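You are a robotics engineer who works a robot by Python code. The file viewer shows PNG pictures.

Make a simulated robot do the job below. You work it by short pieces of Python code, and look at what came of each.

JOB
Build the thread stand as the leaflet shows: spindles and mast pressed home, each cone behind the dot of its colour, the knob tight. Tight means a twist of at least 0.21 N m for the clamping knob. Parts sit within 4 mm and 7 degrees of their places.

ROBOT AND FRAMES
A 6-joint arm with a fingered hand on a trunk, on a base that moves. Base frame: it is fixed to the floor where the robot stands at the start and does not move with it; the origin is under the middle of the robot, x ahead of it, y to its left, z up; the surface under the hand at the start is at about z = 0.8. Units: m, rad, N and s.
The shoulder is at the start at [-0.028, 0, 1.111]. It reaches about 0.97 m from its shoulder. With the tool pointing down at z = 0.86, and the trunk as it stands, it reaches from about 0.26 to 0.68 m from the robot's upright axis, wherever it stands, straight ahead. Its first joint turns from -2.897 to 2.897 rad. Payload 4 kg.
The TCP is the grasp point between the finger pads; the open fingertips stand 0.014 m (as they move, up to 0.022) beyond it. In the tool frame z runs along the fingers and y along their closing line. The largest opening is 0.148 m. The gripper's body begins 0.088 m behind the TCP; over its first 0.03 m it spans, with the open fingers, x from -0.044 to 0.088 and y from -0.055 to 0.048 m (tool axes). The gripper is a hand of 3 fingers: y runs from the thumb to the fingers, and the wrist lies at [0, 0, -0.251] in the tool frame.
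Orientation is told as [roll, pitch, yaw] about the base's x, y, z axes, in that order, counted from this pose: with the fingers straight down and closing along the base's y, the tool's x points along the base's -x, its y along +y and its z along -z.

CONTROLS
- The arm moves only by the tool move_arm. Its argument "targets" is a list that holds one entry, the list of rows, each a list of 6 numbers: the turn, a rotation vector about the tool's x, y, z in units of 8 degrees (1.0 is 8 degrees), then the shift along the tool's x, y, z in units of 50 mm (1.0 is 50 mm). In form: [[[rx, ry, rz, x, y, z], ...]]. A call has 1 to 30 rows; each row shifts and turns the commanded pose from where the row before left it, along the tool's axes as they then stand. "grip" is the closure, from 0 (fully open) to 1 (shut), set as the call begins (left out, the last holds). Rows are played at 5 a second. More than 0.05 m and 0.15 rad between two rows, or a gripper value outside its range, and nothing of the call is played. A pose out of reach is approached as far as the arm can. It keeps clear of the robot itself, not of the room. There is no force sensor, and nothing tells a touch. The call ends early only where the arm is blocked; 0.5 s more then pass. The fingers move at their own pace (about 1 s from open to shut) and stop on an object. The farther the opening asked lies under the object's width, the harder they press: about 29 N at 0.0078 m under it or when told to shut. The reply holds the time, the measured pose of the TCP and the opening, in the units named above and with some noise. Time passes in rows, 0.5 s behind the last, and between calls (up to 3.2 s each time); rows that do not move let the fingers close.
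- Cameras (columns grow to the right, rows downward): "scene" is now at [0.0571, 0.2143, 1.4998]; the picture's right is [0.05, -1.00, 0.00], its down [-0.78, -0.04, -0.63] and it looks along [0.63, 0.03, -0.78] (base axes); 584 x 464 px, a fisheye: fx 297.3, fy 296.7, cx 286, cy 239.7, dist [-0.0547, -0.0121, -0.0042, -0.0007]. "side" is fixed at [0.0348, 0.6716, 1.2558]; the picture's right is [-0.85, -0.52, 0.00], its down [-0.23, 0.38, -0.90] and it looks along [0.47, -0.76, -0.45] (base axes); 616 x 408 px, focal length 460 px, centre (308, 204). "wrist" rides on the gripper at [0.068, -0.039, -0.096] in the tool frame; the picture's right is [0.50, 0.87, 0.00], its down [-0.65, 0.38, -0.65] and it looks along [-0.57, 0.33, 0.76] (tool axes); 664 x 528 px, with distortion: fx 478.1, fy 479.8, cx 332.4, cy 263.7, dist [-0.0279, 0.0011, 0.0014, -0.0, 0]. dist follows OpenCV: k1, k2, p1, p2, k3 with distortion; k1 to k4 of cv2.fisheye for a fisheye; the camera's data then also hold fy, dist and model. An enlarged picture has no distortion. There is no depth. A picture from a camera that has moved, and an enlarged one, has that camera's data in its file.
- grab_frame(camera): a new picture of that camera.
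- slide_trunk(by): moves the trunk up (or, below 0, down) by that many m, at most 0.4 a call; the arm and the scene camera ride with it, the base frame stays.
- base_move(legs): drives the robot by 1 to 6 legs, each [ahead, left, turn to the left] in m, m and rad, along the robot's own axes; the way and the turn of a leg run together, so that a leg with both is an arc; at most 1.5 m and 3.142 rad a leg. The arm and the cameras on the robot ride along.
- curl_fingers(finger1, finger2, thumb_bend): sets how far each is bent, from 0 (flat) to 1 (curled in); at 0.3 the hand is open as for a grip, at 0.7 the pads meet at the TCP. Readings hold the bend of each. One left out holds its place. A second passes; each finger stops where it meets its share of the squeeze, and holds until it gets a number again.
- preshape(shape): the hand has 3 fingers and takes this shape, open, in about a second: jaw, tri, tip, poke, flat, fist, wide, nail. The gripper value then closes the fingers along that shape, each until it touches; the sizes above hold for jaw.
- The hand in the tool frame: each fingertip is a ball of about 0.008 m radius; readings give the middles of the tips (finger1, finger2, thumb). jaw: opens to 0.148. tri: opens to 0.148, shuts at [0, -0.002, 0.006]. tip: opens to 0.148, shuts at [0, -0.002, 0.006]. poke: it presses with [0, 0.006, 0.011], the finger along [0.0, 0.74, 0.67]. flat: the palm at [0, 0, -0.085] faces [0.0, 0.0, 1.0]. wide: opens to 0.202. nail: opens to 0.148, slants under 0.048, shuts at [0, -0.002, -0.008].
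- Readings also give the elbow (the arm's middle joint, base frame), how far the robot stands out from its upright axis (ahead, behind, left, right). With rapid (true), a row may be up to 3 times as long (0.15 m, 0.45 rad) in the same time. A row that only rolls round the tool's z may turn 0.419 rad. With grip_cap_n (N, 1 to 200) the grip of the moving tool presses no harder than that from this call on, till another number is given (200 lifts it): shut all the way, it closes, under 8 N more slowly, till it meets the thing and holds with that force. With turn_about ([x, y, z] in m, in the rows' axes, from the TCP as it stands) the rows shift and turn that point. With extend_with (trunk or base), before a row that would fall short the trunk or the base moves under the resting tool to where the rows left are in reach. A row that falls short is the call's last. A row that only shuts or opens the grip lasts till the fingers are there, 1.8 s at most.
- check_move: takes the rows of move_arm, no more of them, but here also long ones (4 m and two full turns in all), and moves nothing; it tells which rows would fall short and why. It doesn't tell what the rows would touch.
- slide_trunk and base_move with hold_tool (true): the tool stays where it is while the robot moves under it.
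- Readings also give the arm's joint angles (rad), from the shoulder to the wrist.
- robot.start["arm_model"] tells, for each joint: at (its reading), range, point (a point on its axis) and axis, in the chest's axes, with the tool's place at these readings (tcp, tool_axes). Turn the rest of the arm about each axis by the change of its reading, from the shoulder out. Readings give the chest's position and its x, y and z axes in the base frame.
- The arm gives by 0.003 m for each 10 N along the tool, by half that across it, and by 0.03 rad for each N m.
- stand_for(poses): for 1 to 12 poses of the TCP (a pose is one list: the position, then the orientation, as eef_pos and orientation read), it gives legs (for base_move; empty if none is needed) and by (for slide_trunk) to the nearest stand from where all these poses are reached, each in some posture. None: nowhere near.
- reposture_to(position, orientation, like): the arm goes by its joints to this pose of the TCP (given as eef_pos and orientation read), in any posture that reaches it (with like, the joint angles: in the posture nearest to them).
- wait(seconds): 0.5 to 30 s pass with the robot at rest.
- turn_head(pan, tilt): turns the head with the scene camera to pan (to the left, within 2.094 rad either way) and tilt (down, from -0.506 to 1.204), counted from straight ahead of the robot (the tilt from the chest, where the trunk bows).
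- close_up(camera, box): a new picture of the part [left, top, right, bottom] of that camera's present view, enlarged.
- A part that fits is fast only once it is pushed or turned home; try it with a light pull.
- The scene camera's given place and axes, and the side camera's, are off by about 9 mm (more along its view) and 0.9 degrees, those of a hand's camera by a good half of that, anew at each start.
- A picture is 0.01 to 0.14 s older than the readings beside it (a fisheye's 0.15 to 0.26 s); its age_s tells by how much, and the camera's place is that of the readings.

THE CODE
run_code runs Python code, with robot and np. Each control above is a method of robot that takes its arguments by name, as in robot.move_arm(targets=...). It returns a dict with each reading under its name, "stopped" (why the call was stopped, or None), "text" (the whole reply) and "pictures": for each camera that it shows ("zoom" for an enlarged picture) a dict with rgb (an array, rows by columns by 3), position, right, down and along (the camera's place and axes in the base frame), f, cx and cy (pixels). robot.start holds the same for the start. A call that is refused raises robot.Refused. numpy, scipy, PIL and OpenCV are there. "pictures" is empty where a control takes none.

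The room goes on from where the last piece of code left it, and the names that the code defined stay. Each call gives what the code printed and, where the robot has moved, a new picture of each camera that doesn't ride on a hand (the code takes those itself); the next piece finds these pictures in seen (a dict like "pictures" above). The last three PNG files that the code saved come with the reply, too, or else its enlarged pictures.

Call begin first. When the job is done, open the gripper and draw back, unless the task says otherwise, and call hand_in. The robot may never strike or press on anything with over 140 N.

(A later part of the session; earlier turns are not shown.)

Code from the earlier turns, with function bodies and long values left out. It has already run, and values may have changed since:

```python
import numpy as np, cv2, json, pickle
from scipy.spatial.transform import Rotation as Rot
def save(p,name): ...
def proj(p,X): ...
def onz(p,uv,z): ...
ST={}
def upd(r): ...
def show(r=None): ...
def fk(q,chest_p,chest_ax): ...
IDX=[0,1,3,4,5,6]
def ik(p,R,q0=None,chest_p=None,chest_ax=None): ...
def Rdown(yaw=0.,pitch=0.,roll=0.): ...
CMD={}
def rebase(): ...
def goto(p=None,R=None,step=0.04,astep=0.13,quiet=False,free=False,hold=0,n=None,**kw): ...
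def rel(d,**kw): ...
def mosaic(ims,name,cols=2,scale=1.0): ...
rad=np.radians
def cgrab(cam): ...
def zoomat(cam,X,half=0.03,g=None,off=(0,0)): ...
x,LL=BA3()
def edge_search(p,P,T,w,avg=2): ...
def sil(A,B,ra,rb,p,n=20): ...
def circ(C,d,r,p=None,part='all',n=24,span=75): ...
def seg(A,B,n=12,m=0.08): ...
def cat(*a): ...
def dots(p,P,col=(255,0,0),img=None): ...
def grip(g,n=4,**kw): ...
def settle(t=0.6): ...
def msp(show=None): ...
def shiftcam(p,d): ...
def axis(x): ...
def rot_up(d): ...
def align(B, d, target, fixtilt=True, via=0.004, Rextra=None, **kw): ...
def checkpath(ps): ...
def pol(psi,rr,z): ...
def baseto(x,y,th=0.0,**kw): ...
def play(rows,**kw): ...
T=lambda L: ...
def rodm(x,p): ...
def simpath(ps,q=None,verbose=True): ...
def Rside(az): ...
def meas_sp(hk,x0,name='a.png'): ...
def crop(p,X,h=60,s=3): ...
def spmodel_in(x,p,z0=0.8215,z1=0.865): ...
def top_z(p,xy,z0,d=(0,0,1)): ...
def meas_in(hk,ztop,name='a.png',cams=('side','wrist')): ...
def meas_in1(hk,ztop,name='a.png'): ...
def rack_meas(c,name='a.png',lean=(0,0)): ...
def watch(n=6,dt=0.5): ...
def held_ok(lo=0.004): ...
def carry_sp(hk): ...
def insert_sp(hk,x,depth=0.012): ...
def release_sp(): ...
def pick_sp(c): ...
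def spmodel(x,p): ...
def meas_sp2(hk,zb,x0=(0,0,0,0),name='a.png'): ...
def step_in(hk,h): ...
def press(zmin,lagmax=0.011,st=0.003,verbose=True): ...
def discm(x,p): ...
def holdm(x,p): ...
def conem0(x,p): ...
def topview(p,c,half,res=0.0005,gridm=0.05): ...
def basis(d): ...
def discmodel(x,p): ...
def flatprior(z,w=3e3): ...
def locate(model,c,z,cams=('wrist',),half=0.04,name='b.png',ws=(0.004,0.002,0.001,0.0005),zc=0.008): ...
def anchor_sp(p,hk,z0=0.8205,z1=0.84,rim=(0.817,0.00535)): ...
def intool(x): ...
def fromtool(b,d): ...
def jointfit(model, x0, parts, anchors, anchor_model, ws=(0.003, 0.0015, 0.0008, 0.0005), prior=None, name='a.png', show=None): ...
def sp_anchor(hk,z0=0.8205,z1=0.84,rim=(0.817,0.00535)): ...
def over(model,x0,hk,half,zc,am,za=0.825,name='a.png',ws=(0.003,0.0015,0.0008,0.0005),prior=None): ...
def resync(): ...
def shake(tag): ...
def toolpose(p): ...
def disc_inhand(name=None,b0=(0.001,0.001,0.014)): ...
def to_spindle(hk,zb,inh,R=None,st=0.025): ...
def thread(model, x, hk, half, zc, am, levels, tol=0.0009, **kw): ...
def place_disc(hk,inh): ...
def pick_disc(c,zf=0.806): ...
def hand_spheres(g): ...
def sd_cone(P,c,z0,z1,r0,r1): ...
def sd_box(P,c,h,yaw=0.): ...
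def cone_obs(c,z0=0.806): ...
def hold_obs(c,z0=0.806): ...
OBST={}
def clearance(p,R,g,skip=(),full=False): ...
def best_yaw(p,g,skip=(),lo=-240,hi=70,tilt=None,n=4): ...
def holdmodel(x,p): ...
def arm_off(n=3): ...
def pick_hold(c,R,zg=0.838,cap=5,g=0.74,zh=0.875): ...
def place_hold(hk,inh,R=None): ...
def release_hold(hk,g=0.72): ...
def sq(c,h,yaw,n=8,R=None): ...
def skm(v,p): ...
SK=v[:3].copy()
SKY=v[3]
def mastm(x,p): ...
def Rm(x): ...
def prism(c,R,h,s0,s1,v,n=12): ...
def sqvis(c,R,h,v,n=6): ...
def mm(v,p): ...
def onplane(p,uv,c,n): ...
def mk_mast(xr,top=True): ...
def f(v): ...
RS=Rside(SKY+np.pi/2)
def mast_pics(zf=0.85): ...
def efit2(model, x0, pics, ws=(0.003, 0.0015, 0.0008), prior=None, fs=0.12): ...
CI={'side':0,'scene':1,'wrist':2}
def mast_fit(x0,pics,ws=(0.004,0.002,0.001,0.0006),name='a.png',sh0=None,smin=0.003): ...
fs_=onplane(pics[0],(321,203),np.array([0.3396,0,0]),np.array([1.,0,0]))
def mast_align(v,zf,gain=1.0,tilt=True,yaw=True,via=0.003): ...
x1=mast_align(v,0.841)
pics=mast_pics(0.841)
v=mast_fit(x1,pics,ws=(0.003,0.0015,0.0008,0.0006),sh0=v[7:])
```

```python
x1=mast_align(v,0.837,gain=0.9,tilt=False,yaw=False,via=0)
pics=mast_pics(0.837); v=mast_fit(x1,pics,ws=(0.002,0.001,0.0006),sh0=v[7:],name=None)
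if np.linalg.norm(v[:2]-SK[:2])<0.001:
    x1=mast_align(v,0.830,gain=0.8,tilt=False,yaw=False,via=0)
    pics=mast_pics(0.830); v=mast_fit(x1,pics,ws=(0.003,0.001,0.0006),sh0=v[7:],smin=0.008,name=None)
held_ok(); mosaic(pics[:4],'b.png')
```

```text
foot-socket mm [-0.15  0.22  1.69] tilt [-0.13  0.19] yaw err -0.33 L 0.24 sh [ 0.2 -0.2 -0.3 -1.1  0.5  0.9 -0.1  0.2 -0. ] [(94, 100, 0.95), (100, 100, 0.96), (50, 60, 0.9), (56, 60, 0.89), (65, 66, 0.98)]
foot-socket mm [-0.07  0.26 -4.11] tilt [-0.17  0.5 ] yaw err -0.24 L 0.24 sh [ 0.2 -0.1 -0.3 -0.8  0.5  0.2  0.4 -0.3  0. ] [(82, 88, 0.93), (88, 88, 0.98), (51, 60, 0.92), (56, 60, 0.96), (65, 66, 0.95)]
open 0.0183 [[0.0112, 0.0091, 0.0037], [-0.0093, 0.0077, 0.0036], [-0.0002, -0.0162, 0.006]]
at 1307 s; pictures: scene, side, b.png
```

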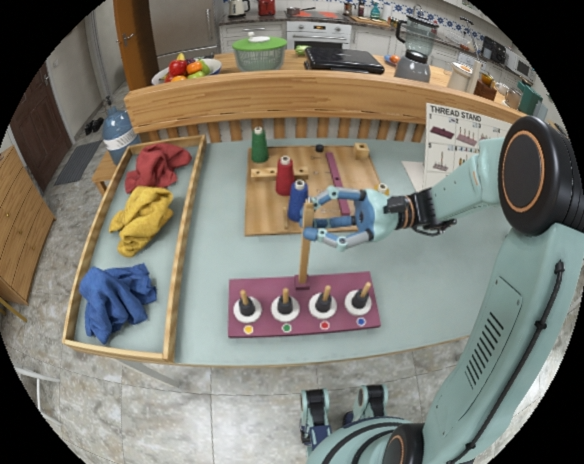

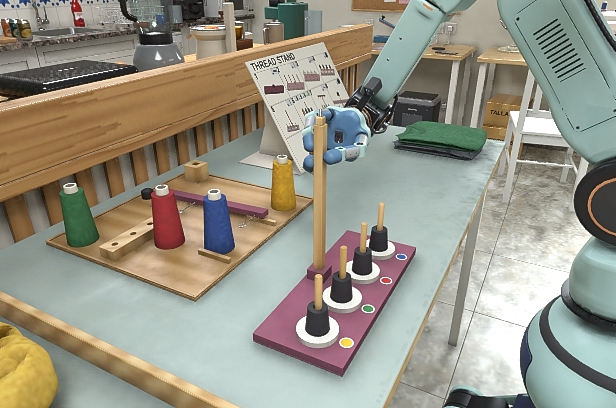

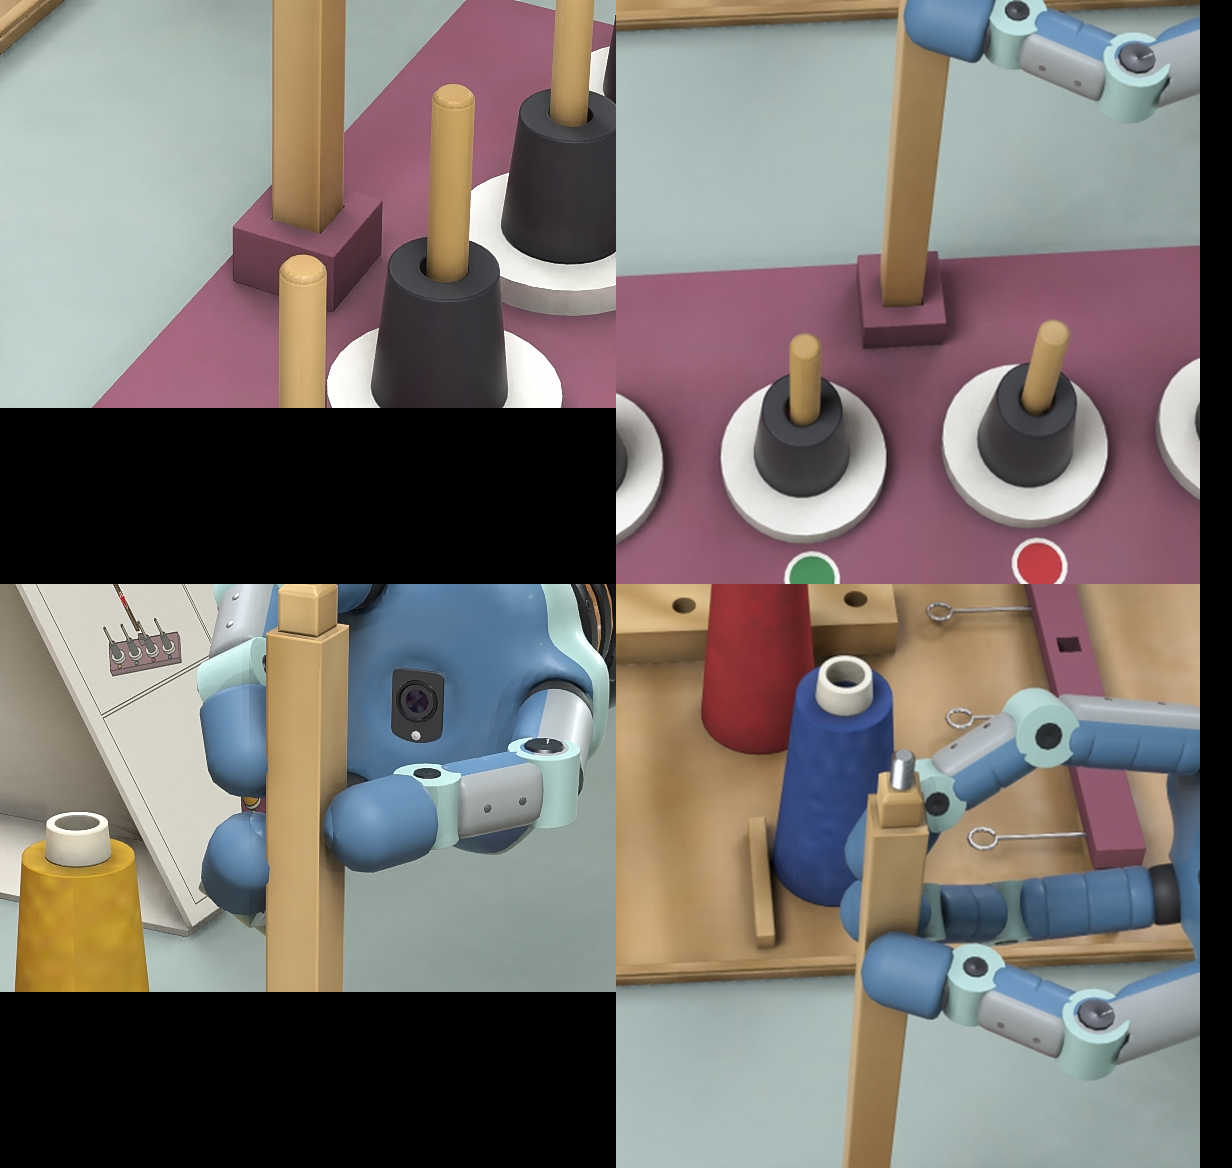

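```python
for k in range(6):
    e=(v[:2]-SK[:2])+v[3:5]*0.194
    zprev=v[2]; rel([-e[0]*0.7,-e[1]*0.7,-0.005],step=0.003,quiet=True); settle()
    x1=np.r_[v[:2],v[2]-0.004,v[3:5]*0.3,v[5:7]]
    pics=mast_pics(x1[2]); v=mast_fit(x1,pics,ws=(0.003,0.0015,0.0006),sh0=v[7:],smin=SK[2]-x1[2]+0.004,name=None)
    print('   cmd z',round(CMD['p'][2],4),'meas',ST['p'][2],ST['r']['fingertips'])
    if zprev-v[2]<0.0025: break
mosaic(pics[:4],'b.png')
```

```text
foot-socket mm [-0.06 -0.33 -9.35] tilt [-0.13  0.07] yaw err -0.28 L 0.24 sh [ 0.2 -0.2 -0.4 -1.3  0.5  1.3 -0.2 -0.2 -0. ] [(82, 88, 0.94), (88, 88, 0.95), (50, 60, 0.88), (56, 60, 0.89), (65, 66, 0.98)]
   cmd z 1.0183 meas 1.019 [[0.0112, 0.0091, 0.0037], [-0.0092, 0.0094, 0.0041], [-0.0002, -0.0162, 0.006]]
foot-socket mm [  0.21  -0.26 -13.59] tilt [ 0.01 -0.01] yaw err -0.27 L 0.24 sh [ 0.2 -0.2 -0.3 -1.   0.6  0.7 -0.2  0.5 -0. ] [(83, 88, 0.94), (88, 88, 0.94), (51, 60, 0.86), (56, 60, 0.88), (65, 66, 0.97)]
   cmd z 1.0133 meas 1.0145 [[0.0112, 0.0091, 0.0037], [-0.0085, 0.0087, 0.0043], [-0.0002, -0.0162, 0.006]]
foot-socket mm [  0.32  -0.11 -19.44] tilt [-0.04  0.26] yaw err -0.36 L 0.24 sh [ 0.2 -0.3 -0.4 -1.4  0.6  1.3  1.9 -1.1  0. ] [(83, 88, 0.94), (88, 88, 0.94), (50, 60, 0.84), (55, 60, 0.96), (66, 66, 0.98)]
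   cmd z 1.0083 meas 1.0095 [[0.0112, 0.0091, 0.0037], [-0.0085, 0.0087, 0.0043], [-0.0002, -0.0162, 0.006]]
foot-socket mm [ -0.06  -0.26 -24.  ] tilt [-0.08 -0.16] yaw err -0.34 L 0.24 sh [ 0.2 -0.2 -0.3 -0.9  0.5  0.6  0.6  0.  -0. ] [(80, 88, 0.94), (88, 88, 0.97), (51, 60, 0.88), (56, 60, 0.89), (65, 66, 0.98)]
   cmd z 1.0033 meas 1.0043 [[0.0112, 0.0091, 0.0037], [-0.0084, 0.0086, 0.0044], [-0.0002, -0.0162, 0.006]]
foot-socket mm [  0.15  -0.23 -28.93] tilt [ 0.03 -0.08] yaw err -0.35 L 0.24 sh [ 0.2 -0.2 -0.3 -0.8  0.5  0.6 -0.9  0.6 -0. ] [(79, 88, 0.94), (88, 88, 0.97), (51, 60, 0.84), (56, 60, 0.89), (65, 66, 0.95)]
   cmd z 0.9983 meas 0.9986 [[0.0112, 0.0091, 0.0037], [-0.0093, 0.0077, 0.0039], [-0.0002, -0.0162, 0.006]]
foot-socket mm [ -0.12  -0.01 -30.22] tilt [-0.08  0.08] yaw err -0.25 L 0.24 sh [ 0.1 -0.  -0.2 -0.3  0.5 -0.6  0.   0.1 -0. ] [(76, 88, 0.95), (88, 88, 0.94), (54, 60, 0.89), (55, 60, 0.96), (66, 66, 0.94)]
   cmd z 0.9933 meas 0.9958 [[0.0123, 0.0091, 0.0046], [-0.0071, 0.0078, 0.0027], [-0.0002, -0.0162, 0.006]]
at 1315 s; pictures: scene, side, b.png
```

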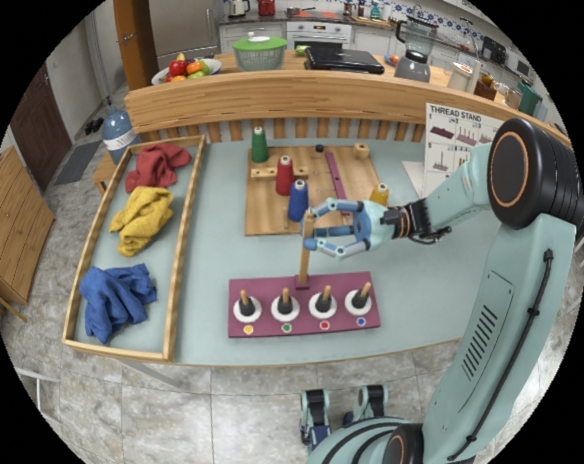

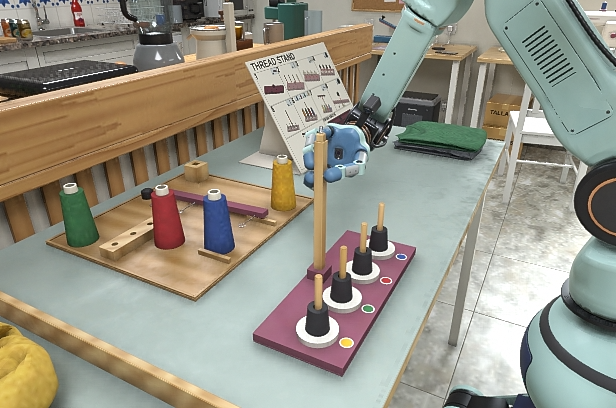

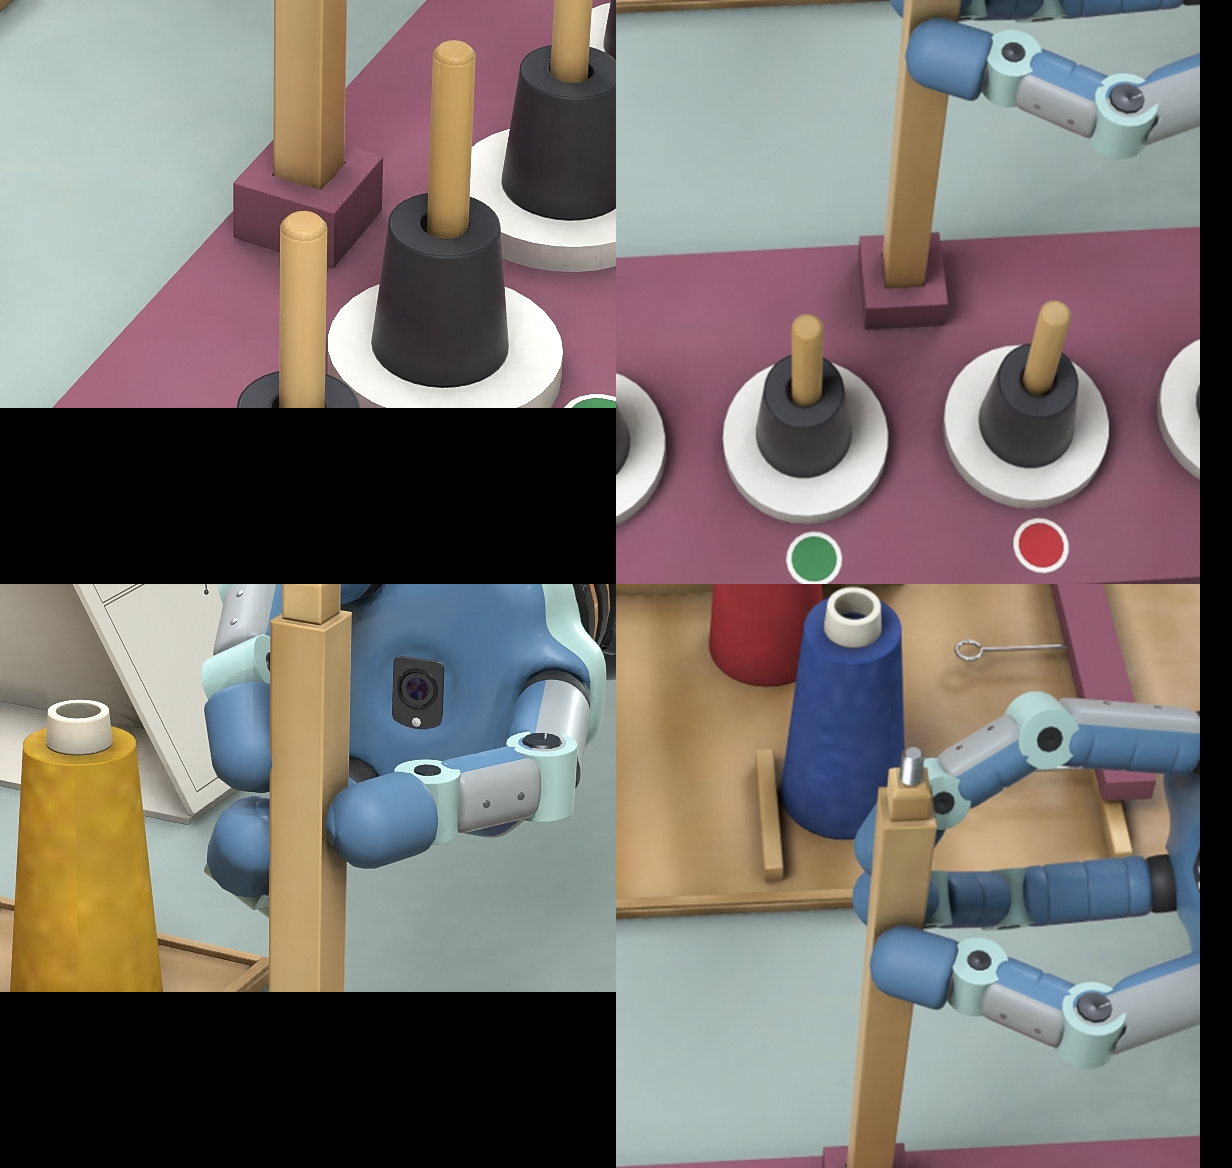

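```python
rel([0,0,0.002],quiet=True)
grip(0.5,6,grip_cap_n=10)
uz=CMD['R'][:,2].copy(); goto(CMD['p']-uz*0.07,step=0.015)
path=[([0.40,0.04,1.10],Rside(rad(94))),([0.42,0.0,1.12],Rdown(rad(-86))),([0.42,0.03,1.13],Rdown(rad(-26))),([SK[0],SK[1],1.12],Rdown(rad(-26))),([SK[0],SK[1],0.96],Rdown(rad(-26)))]
simpath(path); t=checkpath(path); print(t)
pics=mast_pics(0.805); 
for p,R in path[:3]: goto(p,R,step=0.03,astep=0.12)
def mast_top(name=None):
    p=zoomat('side',np.r_[SK[:2],1.04],0.02); R=Rot.from_euler('z',SKY).as_matrix(); vv=R.T@(p['position']-SK)
    def model(x,pp):
        c=np.array([SK[0]+x[0]*0.85,SK[1]+x[0]*0.52,x[1]]); return cat(prism(c,R,0.007,-0.03,-0.002,vv,10),sqvis(c,R,0.007,vv,8),sil(c+[0,0,0.012],c+[0,0,0.019],0.0028,0.0028,pp,4),circ(c+[0,0,0.021],[0,0,1],0.002,pp,'far',5,60))
    x,info=efit2(model,[0,1.0448],[p],ws=(0.0012,0.0007,0.0005)); print('mast top: across mm',round(x[0]*1000,2),'shoulder z',round(x[1],5),info)
    if name: save(dots(p,model(x,p)[0]),name)
    return x
mast_top('a.png')
```

```text
grip 0.5 open 0.0735 bend [0.5, 0.5, 0.5] tips [[0.0393, 0.0222, 0.0061], [-0.0384, 0.0224, 0.0057], [-0.0006, -0.0442, 0.0062]]
goto [0.3648 0.0662 0.9947] err mm [-0.   1.  -0.8] ang [-0.004 -0.001 -0.005] open 0.0736
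[0.4  0.04 1.1 ] q [ 0.41  0.31  1.82  1.29  1.96 -0.82] min [ 0.37  0.31  1.82  1.2   1.92 -1.01] max [ 0.41  0.41  1.91  1.29  1.96 -0.82] err 0.0
[0.42 0.   1.12] q [-0.07  0.    1.43 -0.01  1.51 -0.  ] min [-0.07 -0.    1.43 -0.01  1.51 -0.78] max [ 0.42  0.27  1.79  1.24  1.91 -0.  ] err 0.0
[0.42 0.03 1.13] q [-0.15  0.01  1.39 -0.03  1.54 -0.97] min [-0.15  0.    1.39 -0.03  1.51 -0.97] max [-0.07  0.01  1.43 -0.01  1.54 -0.1 ] err 0.0
[0.347 0.142 1.12 ] q [-0.5  -0.09  1.57 -0.1   1.49 -0.61] min [-0.5  -0.09  1.45 -0.1   1.49 -0.89] max [-0.23 -0.03  1.57 -0.05  1.52 -0.61] err 0.0
[0.347 0.142 0.96 ] q [-0.46 -0.    1.93 -0.1   1.04 -0.61] min [-0.5  -0.09  1.66 -0.1   1.04 -0.61] max [-0.46 -0.    1.93 -0.1   1.4  -0.61] err 0.0
('every row is in reach', 12)
goto [0.4  0.04 1.1 ] err mm [0.5 0.4 2.2] ang [-0.002  0.     0.003] open 0.0736
goto [0.42 0.   1.12] err mm [-0.8  2.4  1.9] ang [-0.002 -0.001 -0.   ] open 0.0736
goto [0.42 0.03 1.13] err mm [-2.7  0.9  1.5] ang [ 0.001 -0.004  0.004] open 0.0736
mast top: across mm -0.09 shoulder z 1.04467 [(59, 59, 0.9)]
at 1326 s; pictures: scene, side, a.png
```

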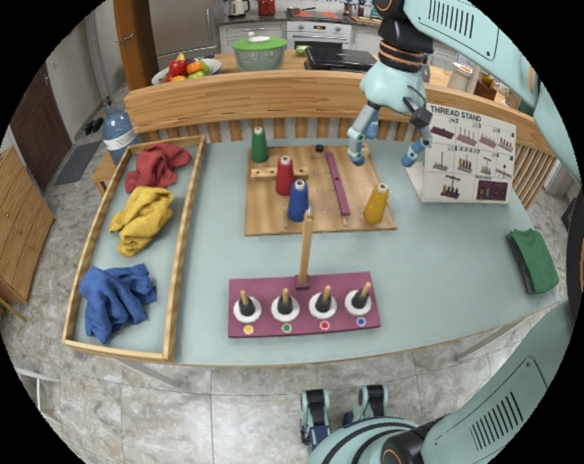

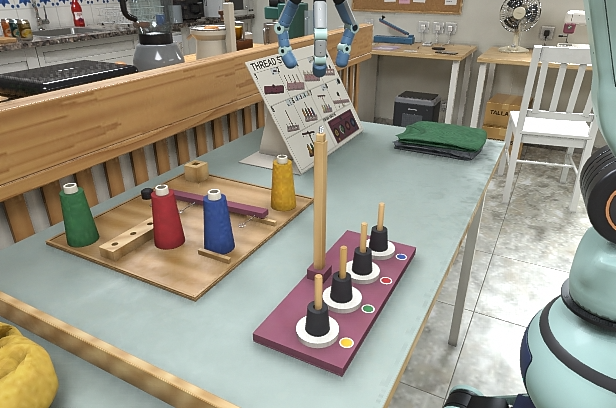

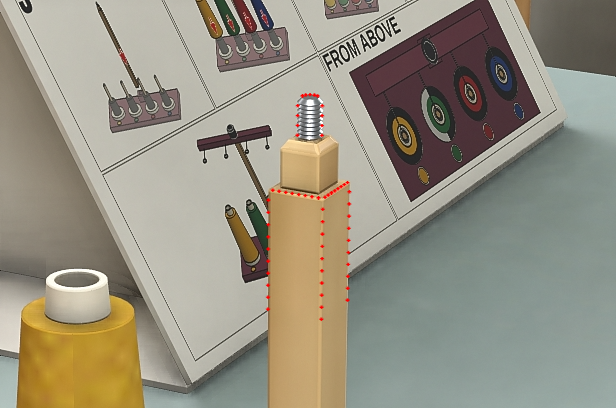

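```python
upd(robot.preshape(shape='wide'))
goto([SK[0],SK[1],1.12],Rdown(rad(-26))); print(arm_off(6)); goto([SK[0],SK[1],0.99],step=0.02); print(arm_off(4)); goto([SK[0],SK[1],0.981],step=0.005); settle()
a=zoomat('side',np.r_[SK[:2],1.05],0.07)
log=press(0.955,lagmax=0.0115)
b=zoomat('side',np.r_[SK[:2],1.05],0.07)
goto([SK[0],SK[1],1.0],step=0.01); goto([SK[0],SK[1],1.11],step=0.03); settle()
mast_top(); mosaic([a,b],'a.png')
```

```text
goto [0.3466 0.1416 1.12  ] err mm [-1.6  1.4  0.3] ang [-0.004 -0.005 -0.   ] open 0.2016
[-1.1  1.6  0.2]
goto [0.3466 0.1416 0.99  ] err mm [ 0.3 -0.5 -0.1] ang [-0.    -0.001 -0.   ] open 0.2016
[ 0.2 -0.9  0.4]
goto [0.3466 0.1416 0.981 ] err mm [ 0.2  0.3 -0.5] ang [-0.    -0.001 -0.   ] open 0.2016
cmd 0.978 meas [0.3469 0.1417 0.9776] lag mm -0.4 [0.0, -0.001, -0.454]
cmd 0.975 meas [0.3463 0.1413 0.9768] lag mm 1.8 [0.0, -0.001, -0.454]
cmd 0.972 meas [0.3457 0.1429 0.9743] lag mm 2.3 [0.001, -0.002, -0.454]
cmd 0.969 meas [0.346  0.143  0.9739] lag mm 4.9 [0.003, -0.002, -0.454]
cmd 0.966 meas [0.3459 0.1412 0.9744] lag mm 8.4 [0.006, -0.005, -0.453]
cmd 0.963 meas [0.3462 0.1413 0.9742] lag mm 11.2 [0.008, -0.006, -0.454]
cmd 0.96 meas [0.3464 0.1413 0.9737] lag mm 13.7 [0.009, -0.006, -0.454]
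goto [0.3466 0.1416 1.    ] err mm [-0.7  1.7  0.2] ang [-0.    -0.001 -0.   ] open 0.2016
goto [0.3466 0.1416 1.11  ] err mm [-2.1  1.6 -0.6] ang [-0.001  0.002 -0.   ] open 0.2016
mast top: across mm -0.11 shoulder z 1.04466 [(59, 59, 0.86)]
at 1348 s; pictures: scene, side, a.png
```

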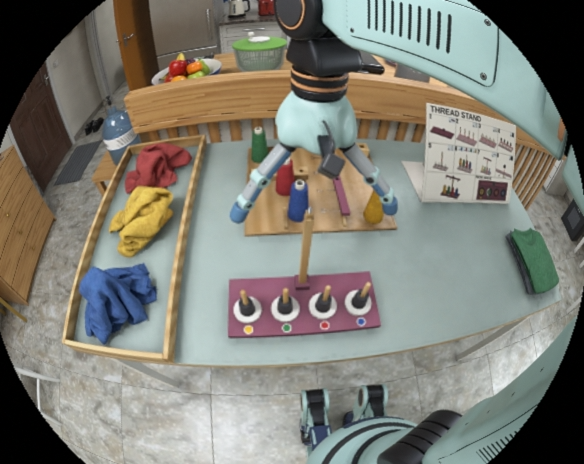

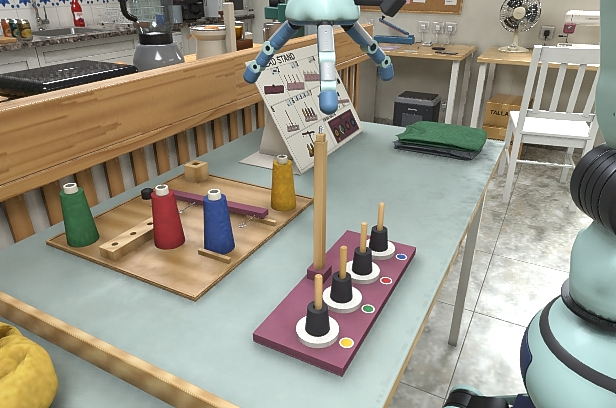

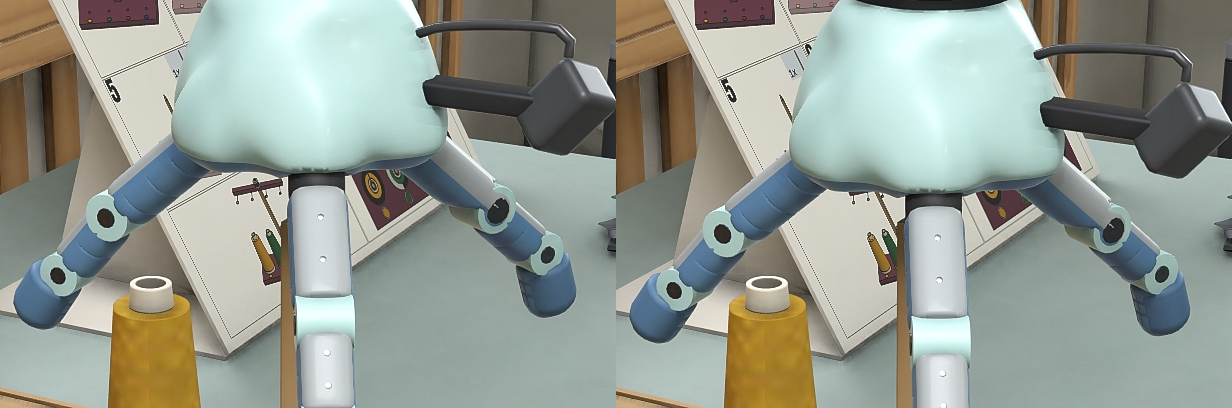

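```python
upd(robot.preshape(shape='tri')); grip(0.7,5,grip_cap_n=10)
goto([SK[0],SK[1],1.10],Rdown(SKY)); print(arm_off(4)); goto([SK[0],SK[1],1.015],step=0.015); settle()
grip(1.0,12,grip_cap_n=5); settle(); mast_top()
for k in range(3):
    rel([0,0,0.0025],quiet=True); settle(); print(round(CMD['p'][2],4),ST['p'],ST['r']['fingertips']); mast_top('a.png')
p=zoomat('side',SK,0.05); save(dots(p,sq(SK,0.0149,SKY)[0]),'b.png')
rel([0,0,-0.006],quiet=True); grip(0.7,5,grip_cap_n=10)
```

```text
grip 0.7 open 0.0442 bend [0.58, 0.59, 0.58] tips [[0.0256, 0.0142, 0.0056], [-0.0256, 0.0155, 0.0063], [-0.0005, -0.0297, 0.006]]
goto [0.3466 0.1416 1.1   ] err mm [-0.2 -1.3  0.3] ang [ 0.003  0.003 -0.001] open 0.0442
[-0.5  0.2 -0.1]
goto [0.3466 0.1416 1.015 ] err mm [-0.1 -1.5  0.6] ang [ 0.003  0.001 -0.001] open 0.0442
grip 1.0 open 0.0117 bend [0.66, 0.66, 0.67] tips [[0.0129, 0.0076, 0.0057], [-0.0137, 0.0064, 0.0071], [0.0002, -0.0128, 0.0072]]
mast top: across mm -0.23 shoulder z 1.04465 [(58, 59, 0.83)]
1.0175 [0.3471 0.1418 1.0157] [[0.0129, 0.0076, 0.0057], [-0.0131, 0.0069, 0.0066], [0.001, -0.0125, 0.005]]
mast top: across mm -0.1 shoulder z 1.04464 [(57, 59, 0.89)]
1.02 [0.3469 0.1422 1.0188] [[0.0129, 0.0076, 0.0057], [-0.0114, 0.0059, 0.0068], [-0.0002, -0.0129, 0.006]]
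mast top: across mm 0.02 shoulder z 1.04521 [(56, 59, 0.71)]
1.0225 [0.3472 0.142  1.0206] [[0.0129, 0.0076, 0.0057], [-0.0132, 0.0063, 0.0072], [-0.0002, -0.0129, 0.006]]
mast top: across mm -0.1 shoulder z 1.04459 [(56, 59, 0.89)]
grip 0.7 open 0.0446 bend [0.58, 0.58, 0.58] tips [[0.0253, 0.015, 0.0056], [-0.0266, 0.0148, 0.0061], [0.0, -0.0296, 0.0058]]
at 1368 s; pictures: scene, side, a.png, b.png
```

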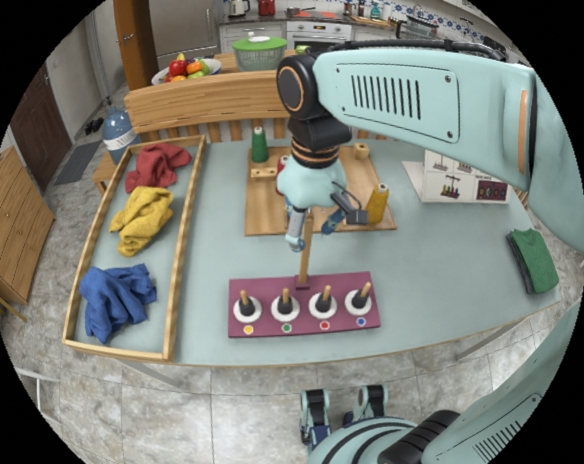

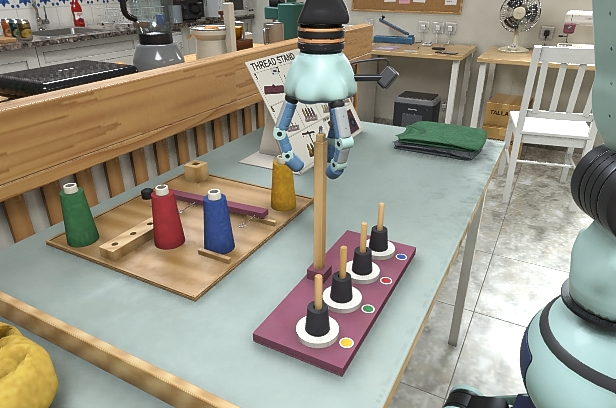

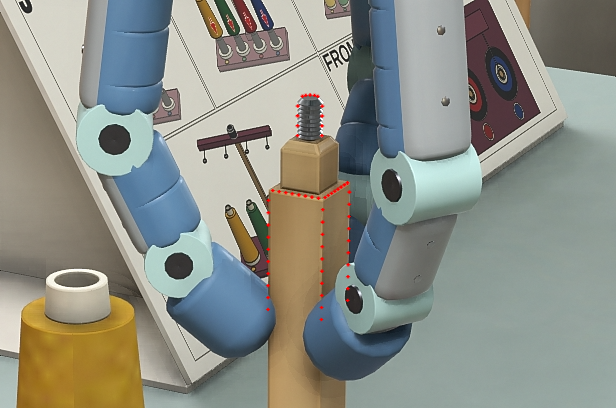

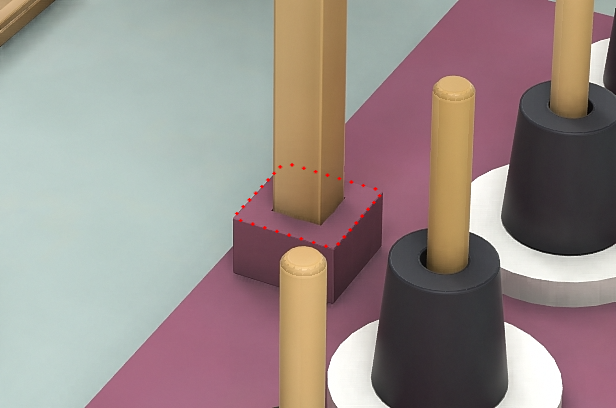

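```python
goto([SK[0],SK[1],1.11],step=0.025)
OBST['mast']=lambda P: sd_box(P,[SK[0],SK[1],0.9355],[0.007,0.007,0.1305],SKY)
STAND={'mast':OBST['mast']}
def armpts(q,cp=None,ca=None):
    r=ST['r']; pp,RR,pts=fk(q,r['chest position'] if cp is None else cp,r['chest axes'] if ca is None else ca)
    s=np.linspace(0,1,14)[:,None]
    P=np.r_[pts[1]+(pts[3]-pts[1])*s,pts[3]+(pts[5]-pts[3])*s]; return P,np.r_[np.full(14,0.075),np.linspace(0.075,0.05,14)],pts
def sim2(ps,g=0.7,held=None,skip=(),dbase=(0,0),start=None,q=None):
    # simulate a path: joint solution, hand / arm / held part against the obstacles
    q=np.array(ST['r']['joint angles']) if q is None else q; p,R=(CMD['p']+np.r_[dbase,0],CMD['R']) if start is None else start
    cp=np.array(ST['r']['chest position'])+np.r_[dbase,0]
    for p1,R1 in ps:
        p1=np.array(p1,float); rv=Rot.from_matrix(R.T@R1).as_rotvec(); n=int(max(2,np.linalg.norm(p1-p)/0.02,np.linalg.norm(rv)/0.1)); em=0; hc=(1e9,''); ac=(1e9,''); oc=(1e9,'')
        for i in range(1,n+1):
            pi_=p+(p1-p)*i/n; Ri=R@Rot.from_rotvec(rv*i/n).as_matrix(); q,e=ik(pi_,Ri,q,cp); em=max(em,e)
            c=clearance(pi_,Ri,g,skip)[0]; hc=min(hc,(c[1],c[0]))
            P,rr,_=armpts(q,cp)
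            for k,f in OBST.items():
                if k in skip or k=='fence': continue
                ac=min(ac,(round(float((f(P)-rr).min())*1000),k))
                if held is not None: oc=min(oc,(round(float((f(pi_+held[:,:3]@Ri.T)-held[:,3]).min())*1000),k))
        p,R=p1,R1; print(np.round(p1,3),'q',np.round(q[IDX],2),'err',round(em,4),'hand',hc,'arm',ac,'held',oc if held is not None else '')
    return q
print(armpts(np.array(ST['r']['joint angles']))[2],ST['r']['elbow'])
for hk in LL:
    if hk.startswith('h'): OBST['c'+hk]=cone_obs(LL[hk],0.825)
for hk in ('h0','h1','h2','h3'):
    print(hk,'all neighbours'); best_yaw(np.r_[LL[hk][:2],0.918],0.66,skip=('c'+hk,),n=3)
for hk in ('h0','h1','h2','h3'): del OBST['c'+hk]
CC={'blue':(0.5562,0.1445),'red':(0.6479,0.1785),'green':(0.7924,0.2584),'yellow':(0.5532,-0.0574)}
for k,c in CC.items(): print(k); best_yaw(np.r_[c,0.899],0.62,skip=(k,),n=3)
```

```text
goto [0.3466 0.1416 1.11  ] err mm [ 1.1 -0.8 -0.6] ang [ 0.003  0.001 -0.001] open 0.0446
[[-0.0712 -0.0248  0.8283]
 [-0.0379 -0.0247  0.9924]
 [-0.0245 -0.0296  1.1038]
 [ 0.0402 -0.0227  1.3606]
 [ 0.1419  0.029   1.386 ]
 [ 0.3468  0.1414  1.3599]
 [ 0.3468  0.1415  1.2899]] [0.0401, -0.0226, 1.3607]
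h0 all neighbours
(36.7, -176, [('ch1', 36.7), ('mast', 68.2)])
(36.7, -56, [('ch1', 36.7), ('mast', 68.2)])
(34.6, 60, [('ch1', 34.6), ('mast', 39.6)])
h1 all neighbours
(8.0, -160, [('mast', 8.0), ('ch0', 9.6)])
(8.0, -100, [('mast', 8.0), ('ch2', 9.7)])
(8.0, -40, [('mast', 8.0), ('ch0', 9.6)])
h2 all neighbours
(7.4, -136, [('mast', 7.4), ('ch3', 11.1)])
(7.4, -76, [('mast', 7.4), ('ch1', 11.1)])
(7.4, -36, [('mast', 7.4), ('ch1', 11.5)])
h3 all neighbours
(36.8, -236, [('ch2', 36.8), ('mast', 67.6)])
(36.8, 4, [('ch2', 36.8), ('mast', 67.6)])
(34.3, -116, [('mast', 34.3), ('ch2', 36.8)])
blue
(41.5, -172, [('choldA', 41.5), ('red', 41.7)])
(41.5, -52, [('choldA', 41.5), ('red', 41.7)])
(41.5, 68, [('choldA', 41.5), ('red', 41.7)])
red
(22.8, -232, [('choldA', 22.8), ('choldB', 24.6)])
(22.8, -112, [('choldA', 22.8), ('choldB', 24.6)])
(22.8, 8, [('choldA', 22.8), ('choldB', 24.6)])
green
(71.2, -120, [('rack', 71.2), ('fence', 71.8)])
(71.2, 0, [('rack', 71.2), ('fence', 71.8)])
(70.1, -60, [('rack', 70.1), ('choldB', 71.0)])
yellow
(74.8, -240, [('bar', 74.8), ('blue', 152.6)])
(74.8, -120, [('bar', 74.8), ('blue', 115.4)])
(74.8, 0, [('bar', 74.8), ('blue', 152.6)])
at 1369 s; pictures: scene, side
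```

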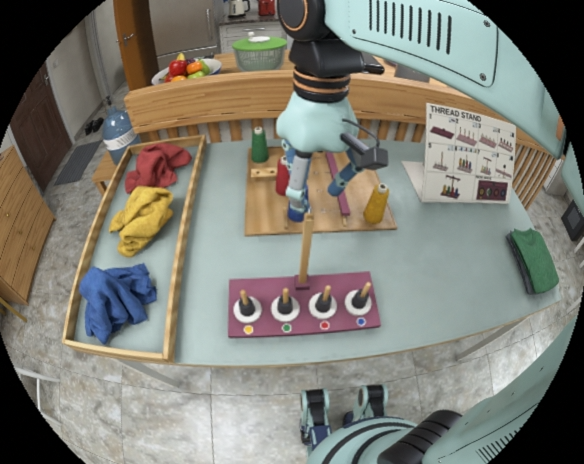

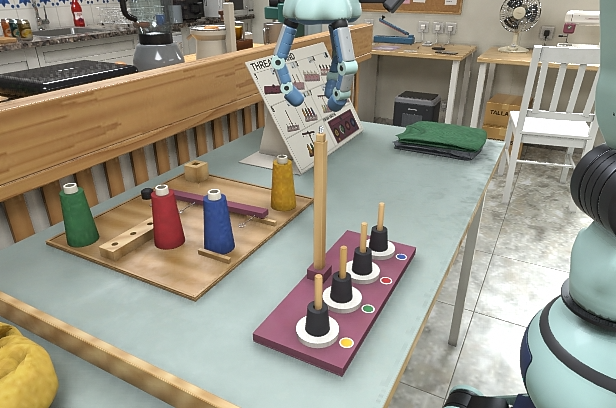

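```python
for k in [k for k in OBST if k.startswith('chold')]: del OBST[k]
for hk in ('h0','h1','h2','h3'): OBST['s'+hk]=(lambda C: (lambda P: np.minimum(sd_cone(P,C,0.817,0.91,0.005,0.005),sd_cone(P,C,0.825,0.861,0.017,0.0135))))(LL[hk])
goto([0.44,0.0,1.11],step=0.03)
upd(robot.slide_trunk(by=0.12)); settle(); rebase(); show()
baseto(0.0,0.03); print(ST['r']['chest position'],armpts(np.array(ST['r']['joint angles']))[2][1])
CONEH=np.array([[0,0,0.093-s-0.0,r] for s,r in [(0.02,0.028),(0.04,0.026),(0.06,0.024),(0.08,0.021)]])
RC=Rdown(rad(-36)); c=CC['red']
print(clearance(np.r_[c,0.899],RC,0.6,('red',)))
path=[([0.50,0.03,1.05],RC),([c[0],c[1],1.0],RC),([c[0],c[1],0.899],RC),([c[0],c[1],1.035],RC),([0.45,0.03,1.04],RC),([0.30,0.03,1.04],RC),(np.r_[LL['h2'][:2],1.04],RC),(np.r_[LL['h2'][:2],0.918],RC)]
sim2(path,0.66,CONEH,skip=('red','sh2')); print(checkpath(path))
```

```text
goto [0.44 0.   1.11] err mm [0.8 0.1 1.1] ang [ 0.005  0.005 -0.001] open 0.0446
t 1373.0 pos [0.44, -0.0001, 1.2308] rpy [0.003, 0.003, 0.064] open 0.0446 bend [0.58, 0.58, 0.58] stop None
base [-0.0079, 0.0339, -0.001] None tcp [0.4377 0.0594 1.2308] [0.003, 0.003, 0.064] elbow [0.0888, 0.0406, 1.4666]
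[-0.0592, 0.0335, 1.1159] [-0.0295  0.0336  1.1116]
[('blue', 35.0), ('rack', 56.2)]
[0.5  0.03 1.05] q [ 0.01  0.33  1.58  0.    1.09 -0.95] err 0.0 hand (119.4, 'mast') arm (237, 'mast') held (81, 'yellow')
[0.648 0.178 1.   ] q [-0.22  0.92  0.65 -0.03  1.43 -0.72] err 0.0 hand (84.7, 'blue') arm (121, 'mast') held (14, 'blue')
[0.648 0.178 0.899] q [-0.21  0.99  0.79 -0.03  1.21 -0.72] err 0.0 hand (36.8, 'blue') arm (86, 'mast') held (9, 'rack')
[0.648 0.178 1.035] q [-0.22  0.92  0.54 -0.03  1.54 -0.72] err 0.0 hand (43.1, 'blue') arm (97, 'mast') held (14, 'rack')
[0.45 0.03 1.04] q [ 0.01  0.22  1.78  0.    0.99 -0.95] err 0.0 hand (82.3, 'mast') arm (156, 'mast') held (21, 'blue')
[0.3  0.03 1.04] q [ 0.01 -0.13  2.27  0.    0.87 -0.96] err 0.0 hand (46.0, 'mast') arm (198, 'mast') held (29, 'sh3')
[0.292 0.099 1.04 ] q [-0.22 -0.13  2.27 -0.04  0.87 -0.7 ] err 0.0 hand (29.1, 'mast') arm (182, 'mast') held (31, 'mast')
[0.292 0.099 0.918] q [-0.21  0.14  2.4  -0.07  0.46 -0.68] err 0.0 hand (7.4, 'mast') arm (69, 'mast') held (31, 'mast')
('every row is in reach', 15)
at 1375 s; pictures: scene, side
```

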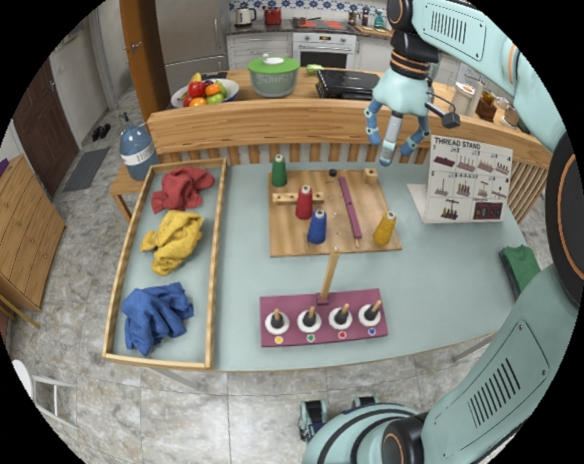

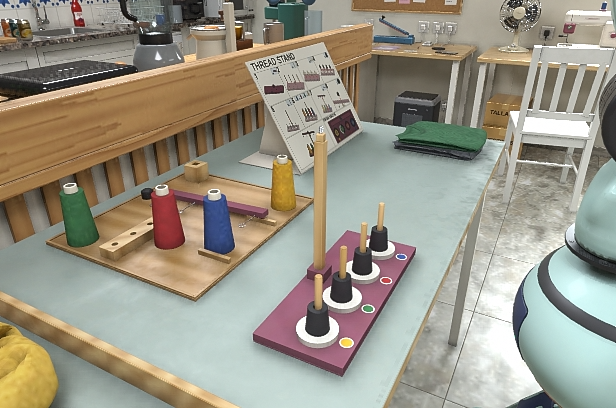

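```python
def conemodel(x,p):
    B,d=axis(x); T1=B+d*0.0995; T2=B+d*0.112
    steep=(p['position']-B)@d>np.linalg.norm(p['position']-B)*0.85
    parts=[circ(T1,d,0.0193,p,'near',16,75),circ(T2,d,0.0077,p,'all',14),circ(B,d,0.0277,p,'near',16,65),sil(B+d*0.005,B+d*0.075,0.0274,0.0215,p,14)]
    return cat(*parts)
def pick_cone(name,R,zg=0.898,cap=8,zh=0.95):
    c=np.array(CC[name]); goto(np.r_[c,zh],R,step=0.02,quiet=True); print('off',arm_off(4)); goto(np.r_[c,zh],quiet=True); settle()
    pics=[zoomat('wrist',np.r_[c,0.89],0.04),zoomat('side',np.r_[c,0.865],0.065)]
    x,info=efit2(conemodel,np.r_[c,0.806,0,0],pics,ws=(0.004,0.002,0.001),prior=flatprior(0.806,2e4),fs=0.2); print('cone',x,info)
    mosaic([dots(p,conemodel(x,p)[0]) for p in pics],'b.png')
    if np.linalg.norm(x[:2]-c)>0.004: print('unexpected'); return None
    cc=0.5*(x[:2]+c); goto(np.r_[cc,zg],step=0.01); settle()
    grip(1.0,10,grip_cap_n=cap); rel([0,0,0.015],step=0.004); settle(); held_ok(0.025)
    return ST['R'].T@(np.r_[cc,0.806+0.015]-CMD['p']),np.array([0,0,-1.])
grip(0.6,3,grip_cap_n=10)
for p,R in path[:2]: goto(p,R)
inh=pick_cone('red',RC)
mosaic([cgrab('wrist'),zoomat('side',np.r_[CC['red'],0.88],0.08)],'a.png')
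```

```text
grip 0.6 open 0.059 bend [0.54, 0.54, 0.54] tips [[0.0321, 0.0188, 0.0057], [-0.0321, 0.0186, 0.0061], [0.0001, -0.0373, 0.0061]]
goto [0.5  0.03 1.05] err mm [ 0.6 -0.7  0.7] ang [-0.004 -0.001 -0.002] open 0.0587
goto [0.6479 0.1785 1.    ] err mm [0.  2.  0.8] ang [-0.005  0.003 -0.001] open 0.0587
off [ 1.1 -0.3 -0.3]
cone [ 0.6476  0.1789  0.806   0.0005 -0.0003] [(60, 74, 0.5), (64, 74, 0.91)]
goto [0.6477 0.1787 0.898 ] err mm [-0.7 -0.2  0.6] ang [-0.004 -0.002 -0.002] open 0.0587
grip 1.0 open 0.037 bend [0.61, 0.61, 0.6] tips [[0.0223, 0.0121, 0.0048], [-0.0224, 0.0132, 0.0061], [0.0001, -0.0254, 0.0051]]
goto [0.6477 0.1787 0.913 ] err mm [-0.8 -1.6 -0.1] ang [-0.004 -0.002 -0.002] open 0.037
open 0.0365 [[0.022, 0.0129, 0.0044], [-0.0224, 0.0132, 0.0061], [0.0001, -0.0254, 0.0051]]
at 1391 s; pictures: scene, side, b.png, a.png
```

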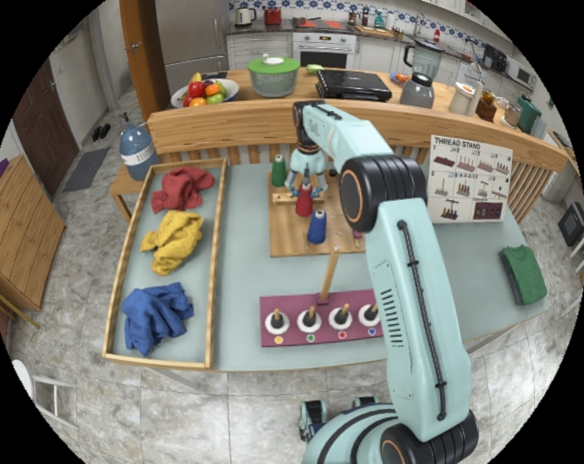

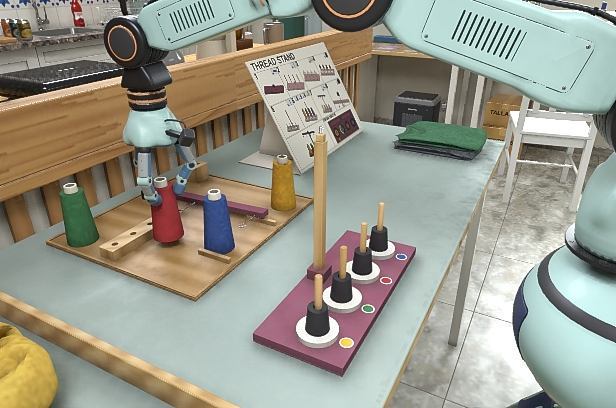

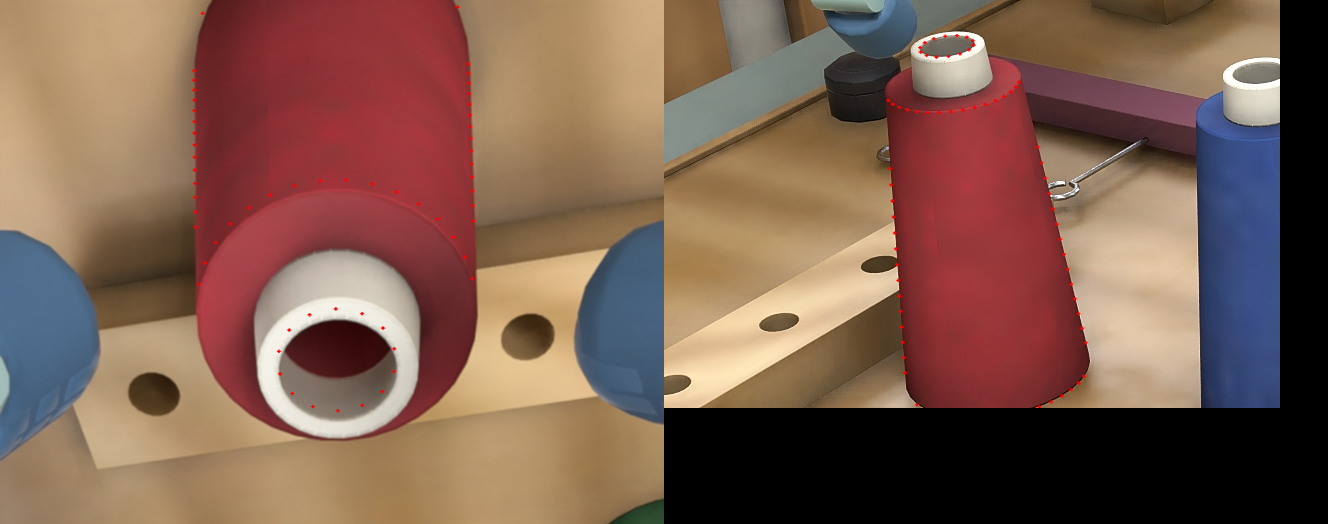

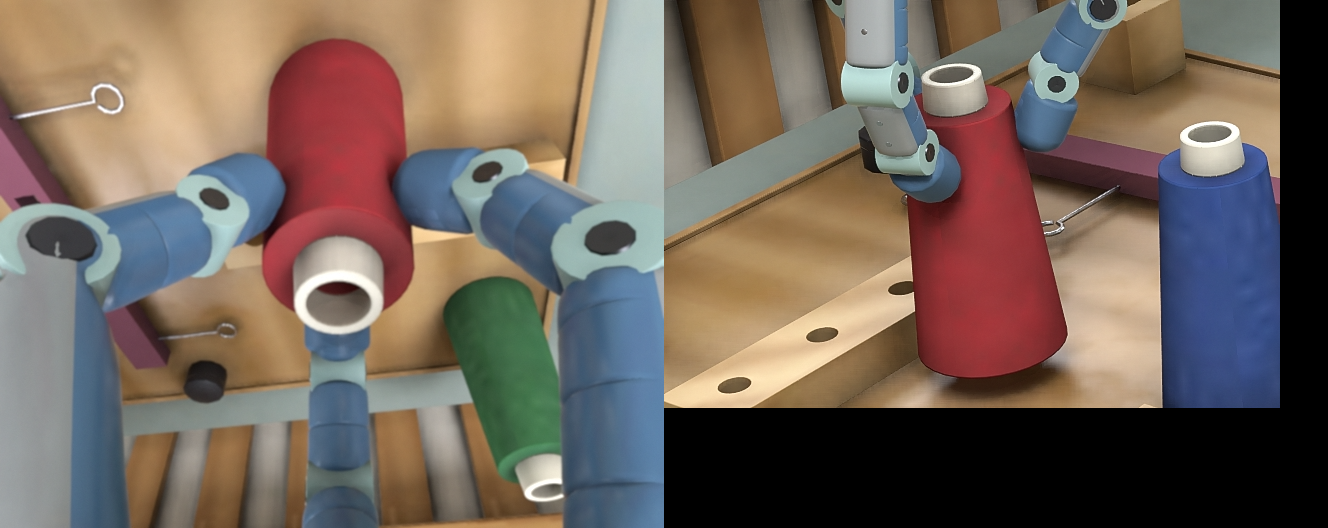

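```python
del OBST['red']
goto(np.r_[CC['red'],1.035],step=0.02,quiet=True); goto([0.45,0.03,1.04],step=0.03,quiet=True); held_ok(0.025)
goto([0.30,0.03,1.04],step=0.03,quiet=True)
def cone_meas(x0,hk,name='a.png',ws=(0.004,0.002,0.001)):
    C=LL[hk]; gs=cgrab('side'); gw=cgrab('wrist'); gc=cgrab('scene'); X=np.array(x0[:3])+[0,0,0.045]
    pics=[zoomat('side',X,0.08,gs),gw]
    def model(v,p):
        P,T=conemodel(v,p); return (P+v[5:8] if p is gw else P),T
    v,info=efit2(model,np.r_[x0,0,0,0],pics,ws=ws,prior=lambda v:v[5:]/0.0008*0.2,fs=0.2)
    print('off mm',np.round((v[:2]-C[:2])*1000,1),'z',round(v[2],4),'tilt',np.round(np.degrees(v[3:5]),2),'sh',np.round(v[5:]*1000,1),info)
    if name: mosaic([dots(p,model(v,p)[0]) for p in pics]+[zoomat('scene',X,0.08,gc)],name,cols=3,scale=0.8)
    return v[:5]
C=LL['h2']; p=np.r_[C[:2],0.922]-RC@inh[0]
goto(np.r_[p[:2],1.04],step=0.02,quiet=True); goto(p,step=0.01); settle(); held_ok(0.025)
x=cone_meas(fromtool(*inh),'h2')
```

```text
open 0.0363 [[0.022, 0.0129, 0.0044], [-0.0224, 0.0132, 0.0061], [-0.0001, -0.0239, 0.005]]
goto [0.2923 0.0991 1.014 ] err mm [-1.4 -1.5 -1. ] ang [-0.004  0.     0.   ] open 0.0353
open 0.0353 [[0.0224, 0.0125, 0.0055], [-0.0224, 0.0132, 0.0051], [-0.0001, -0.0239, 0.005]]
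off mm [ 0.9 -3.3] z 0.9204 tilt [-0.24  1.13] sh [-1.3  1.   0.3] [(69, 74, 0.81), (67, 74, 0.9)]
at 1399 s; pictures: scene, side, a.png
```

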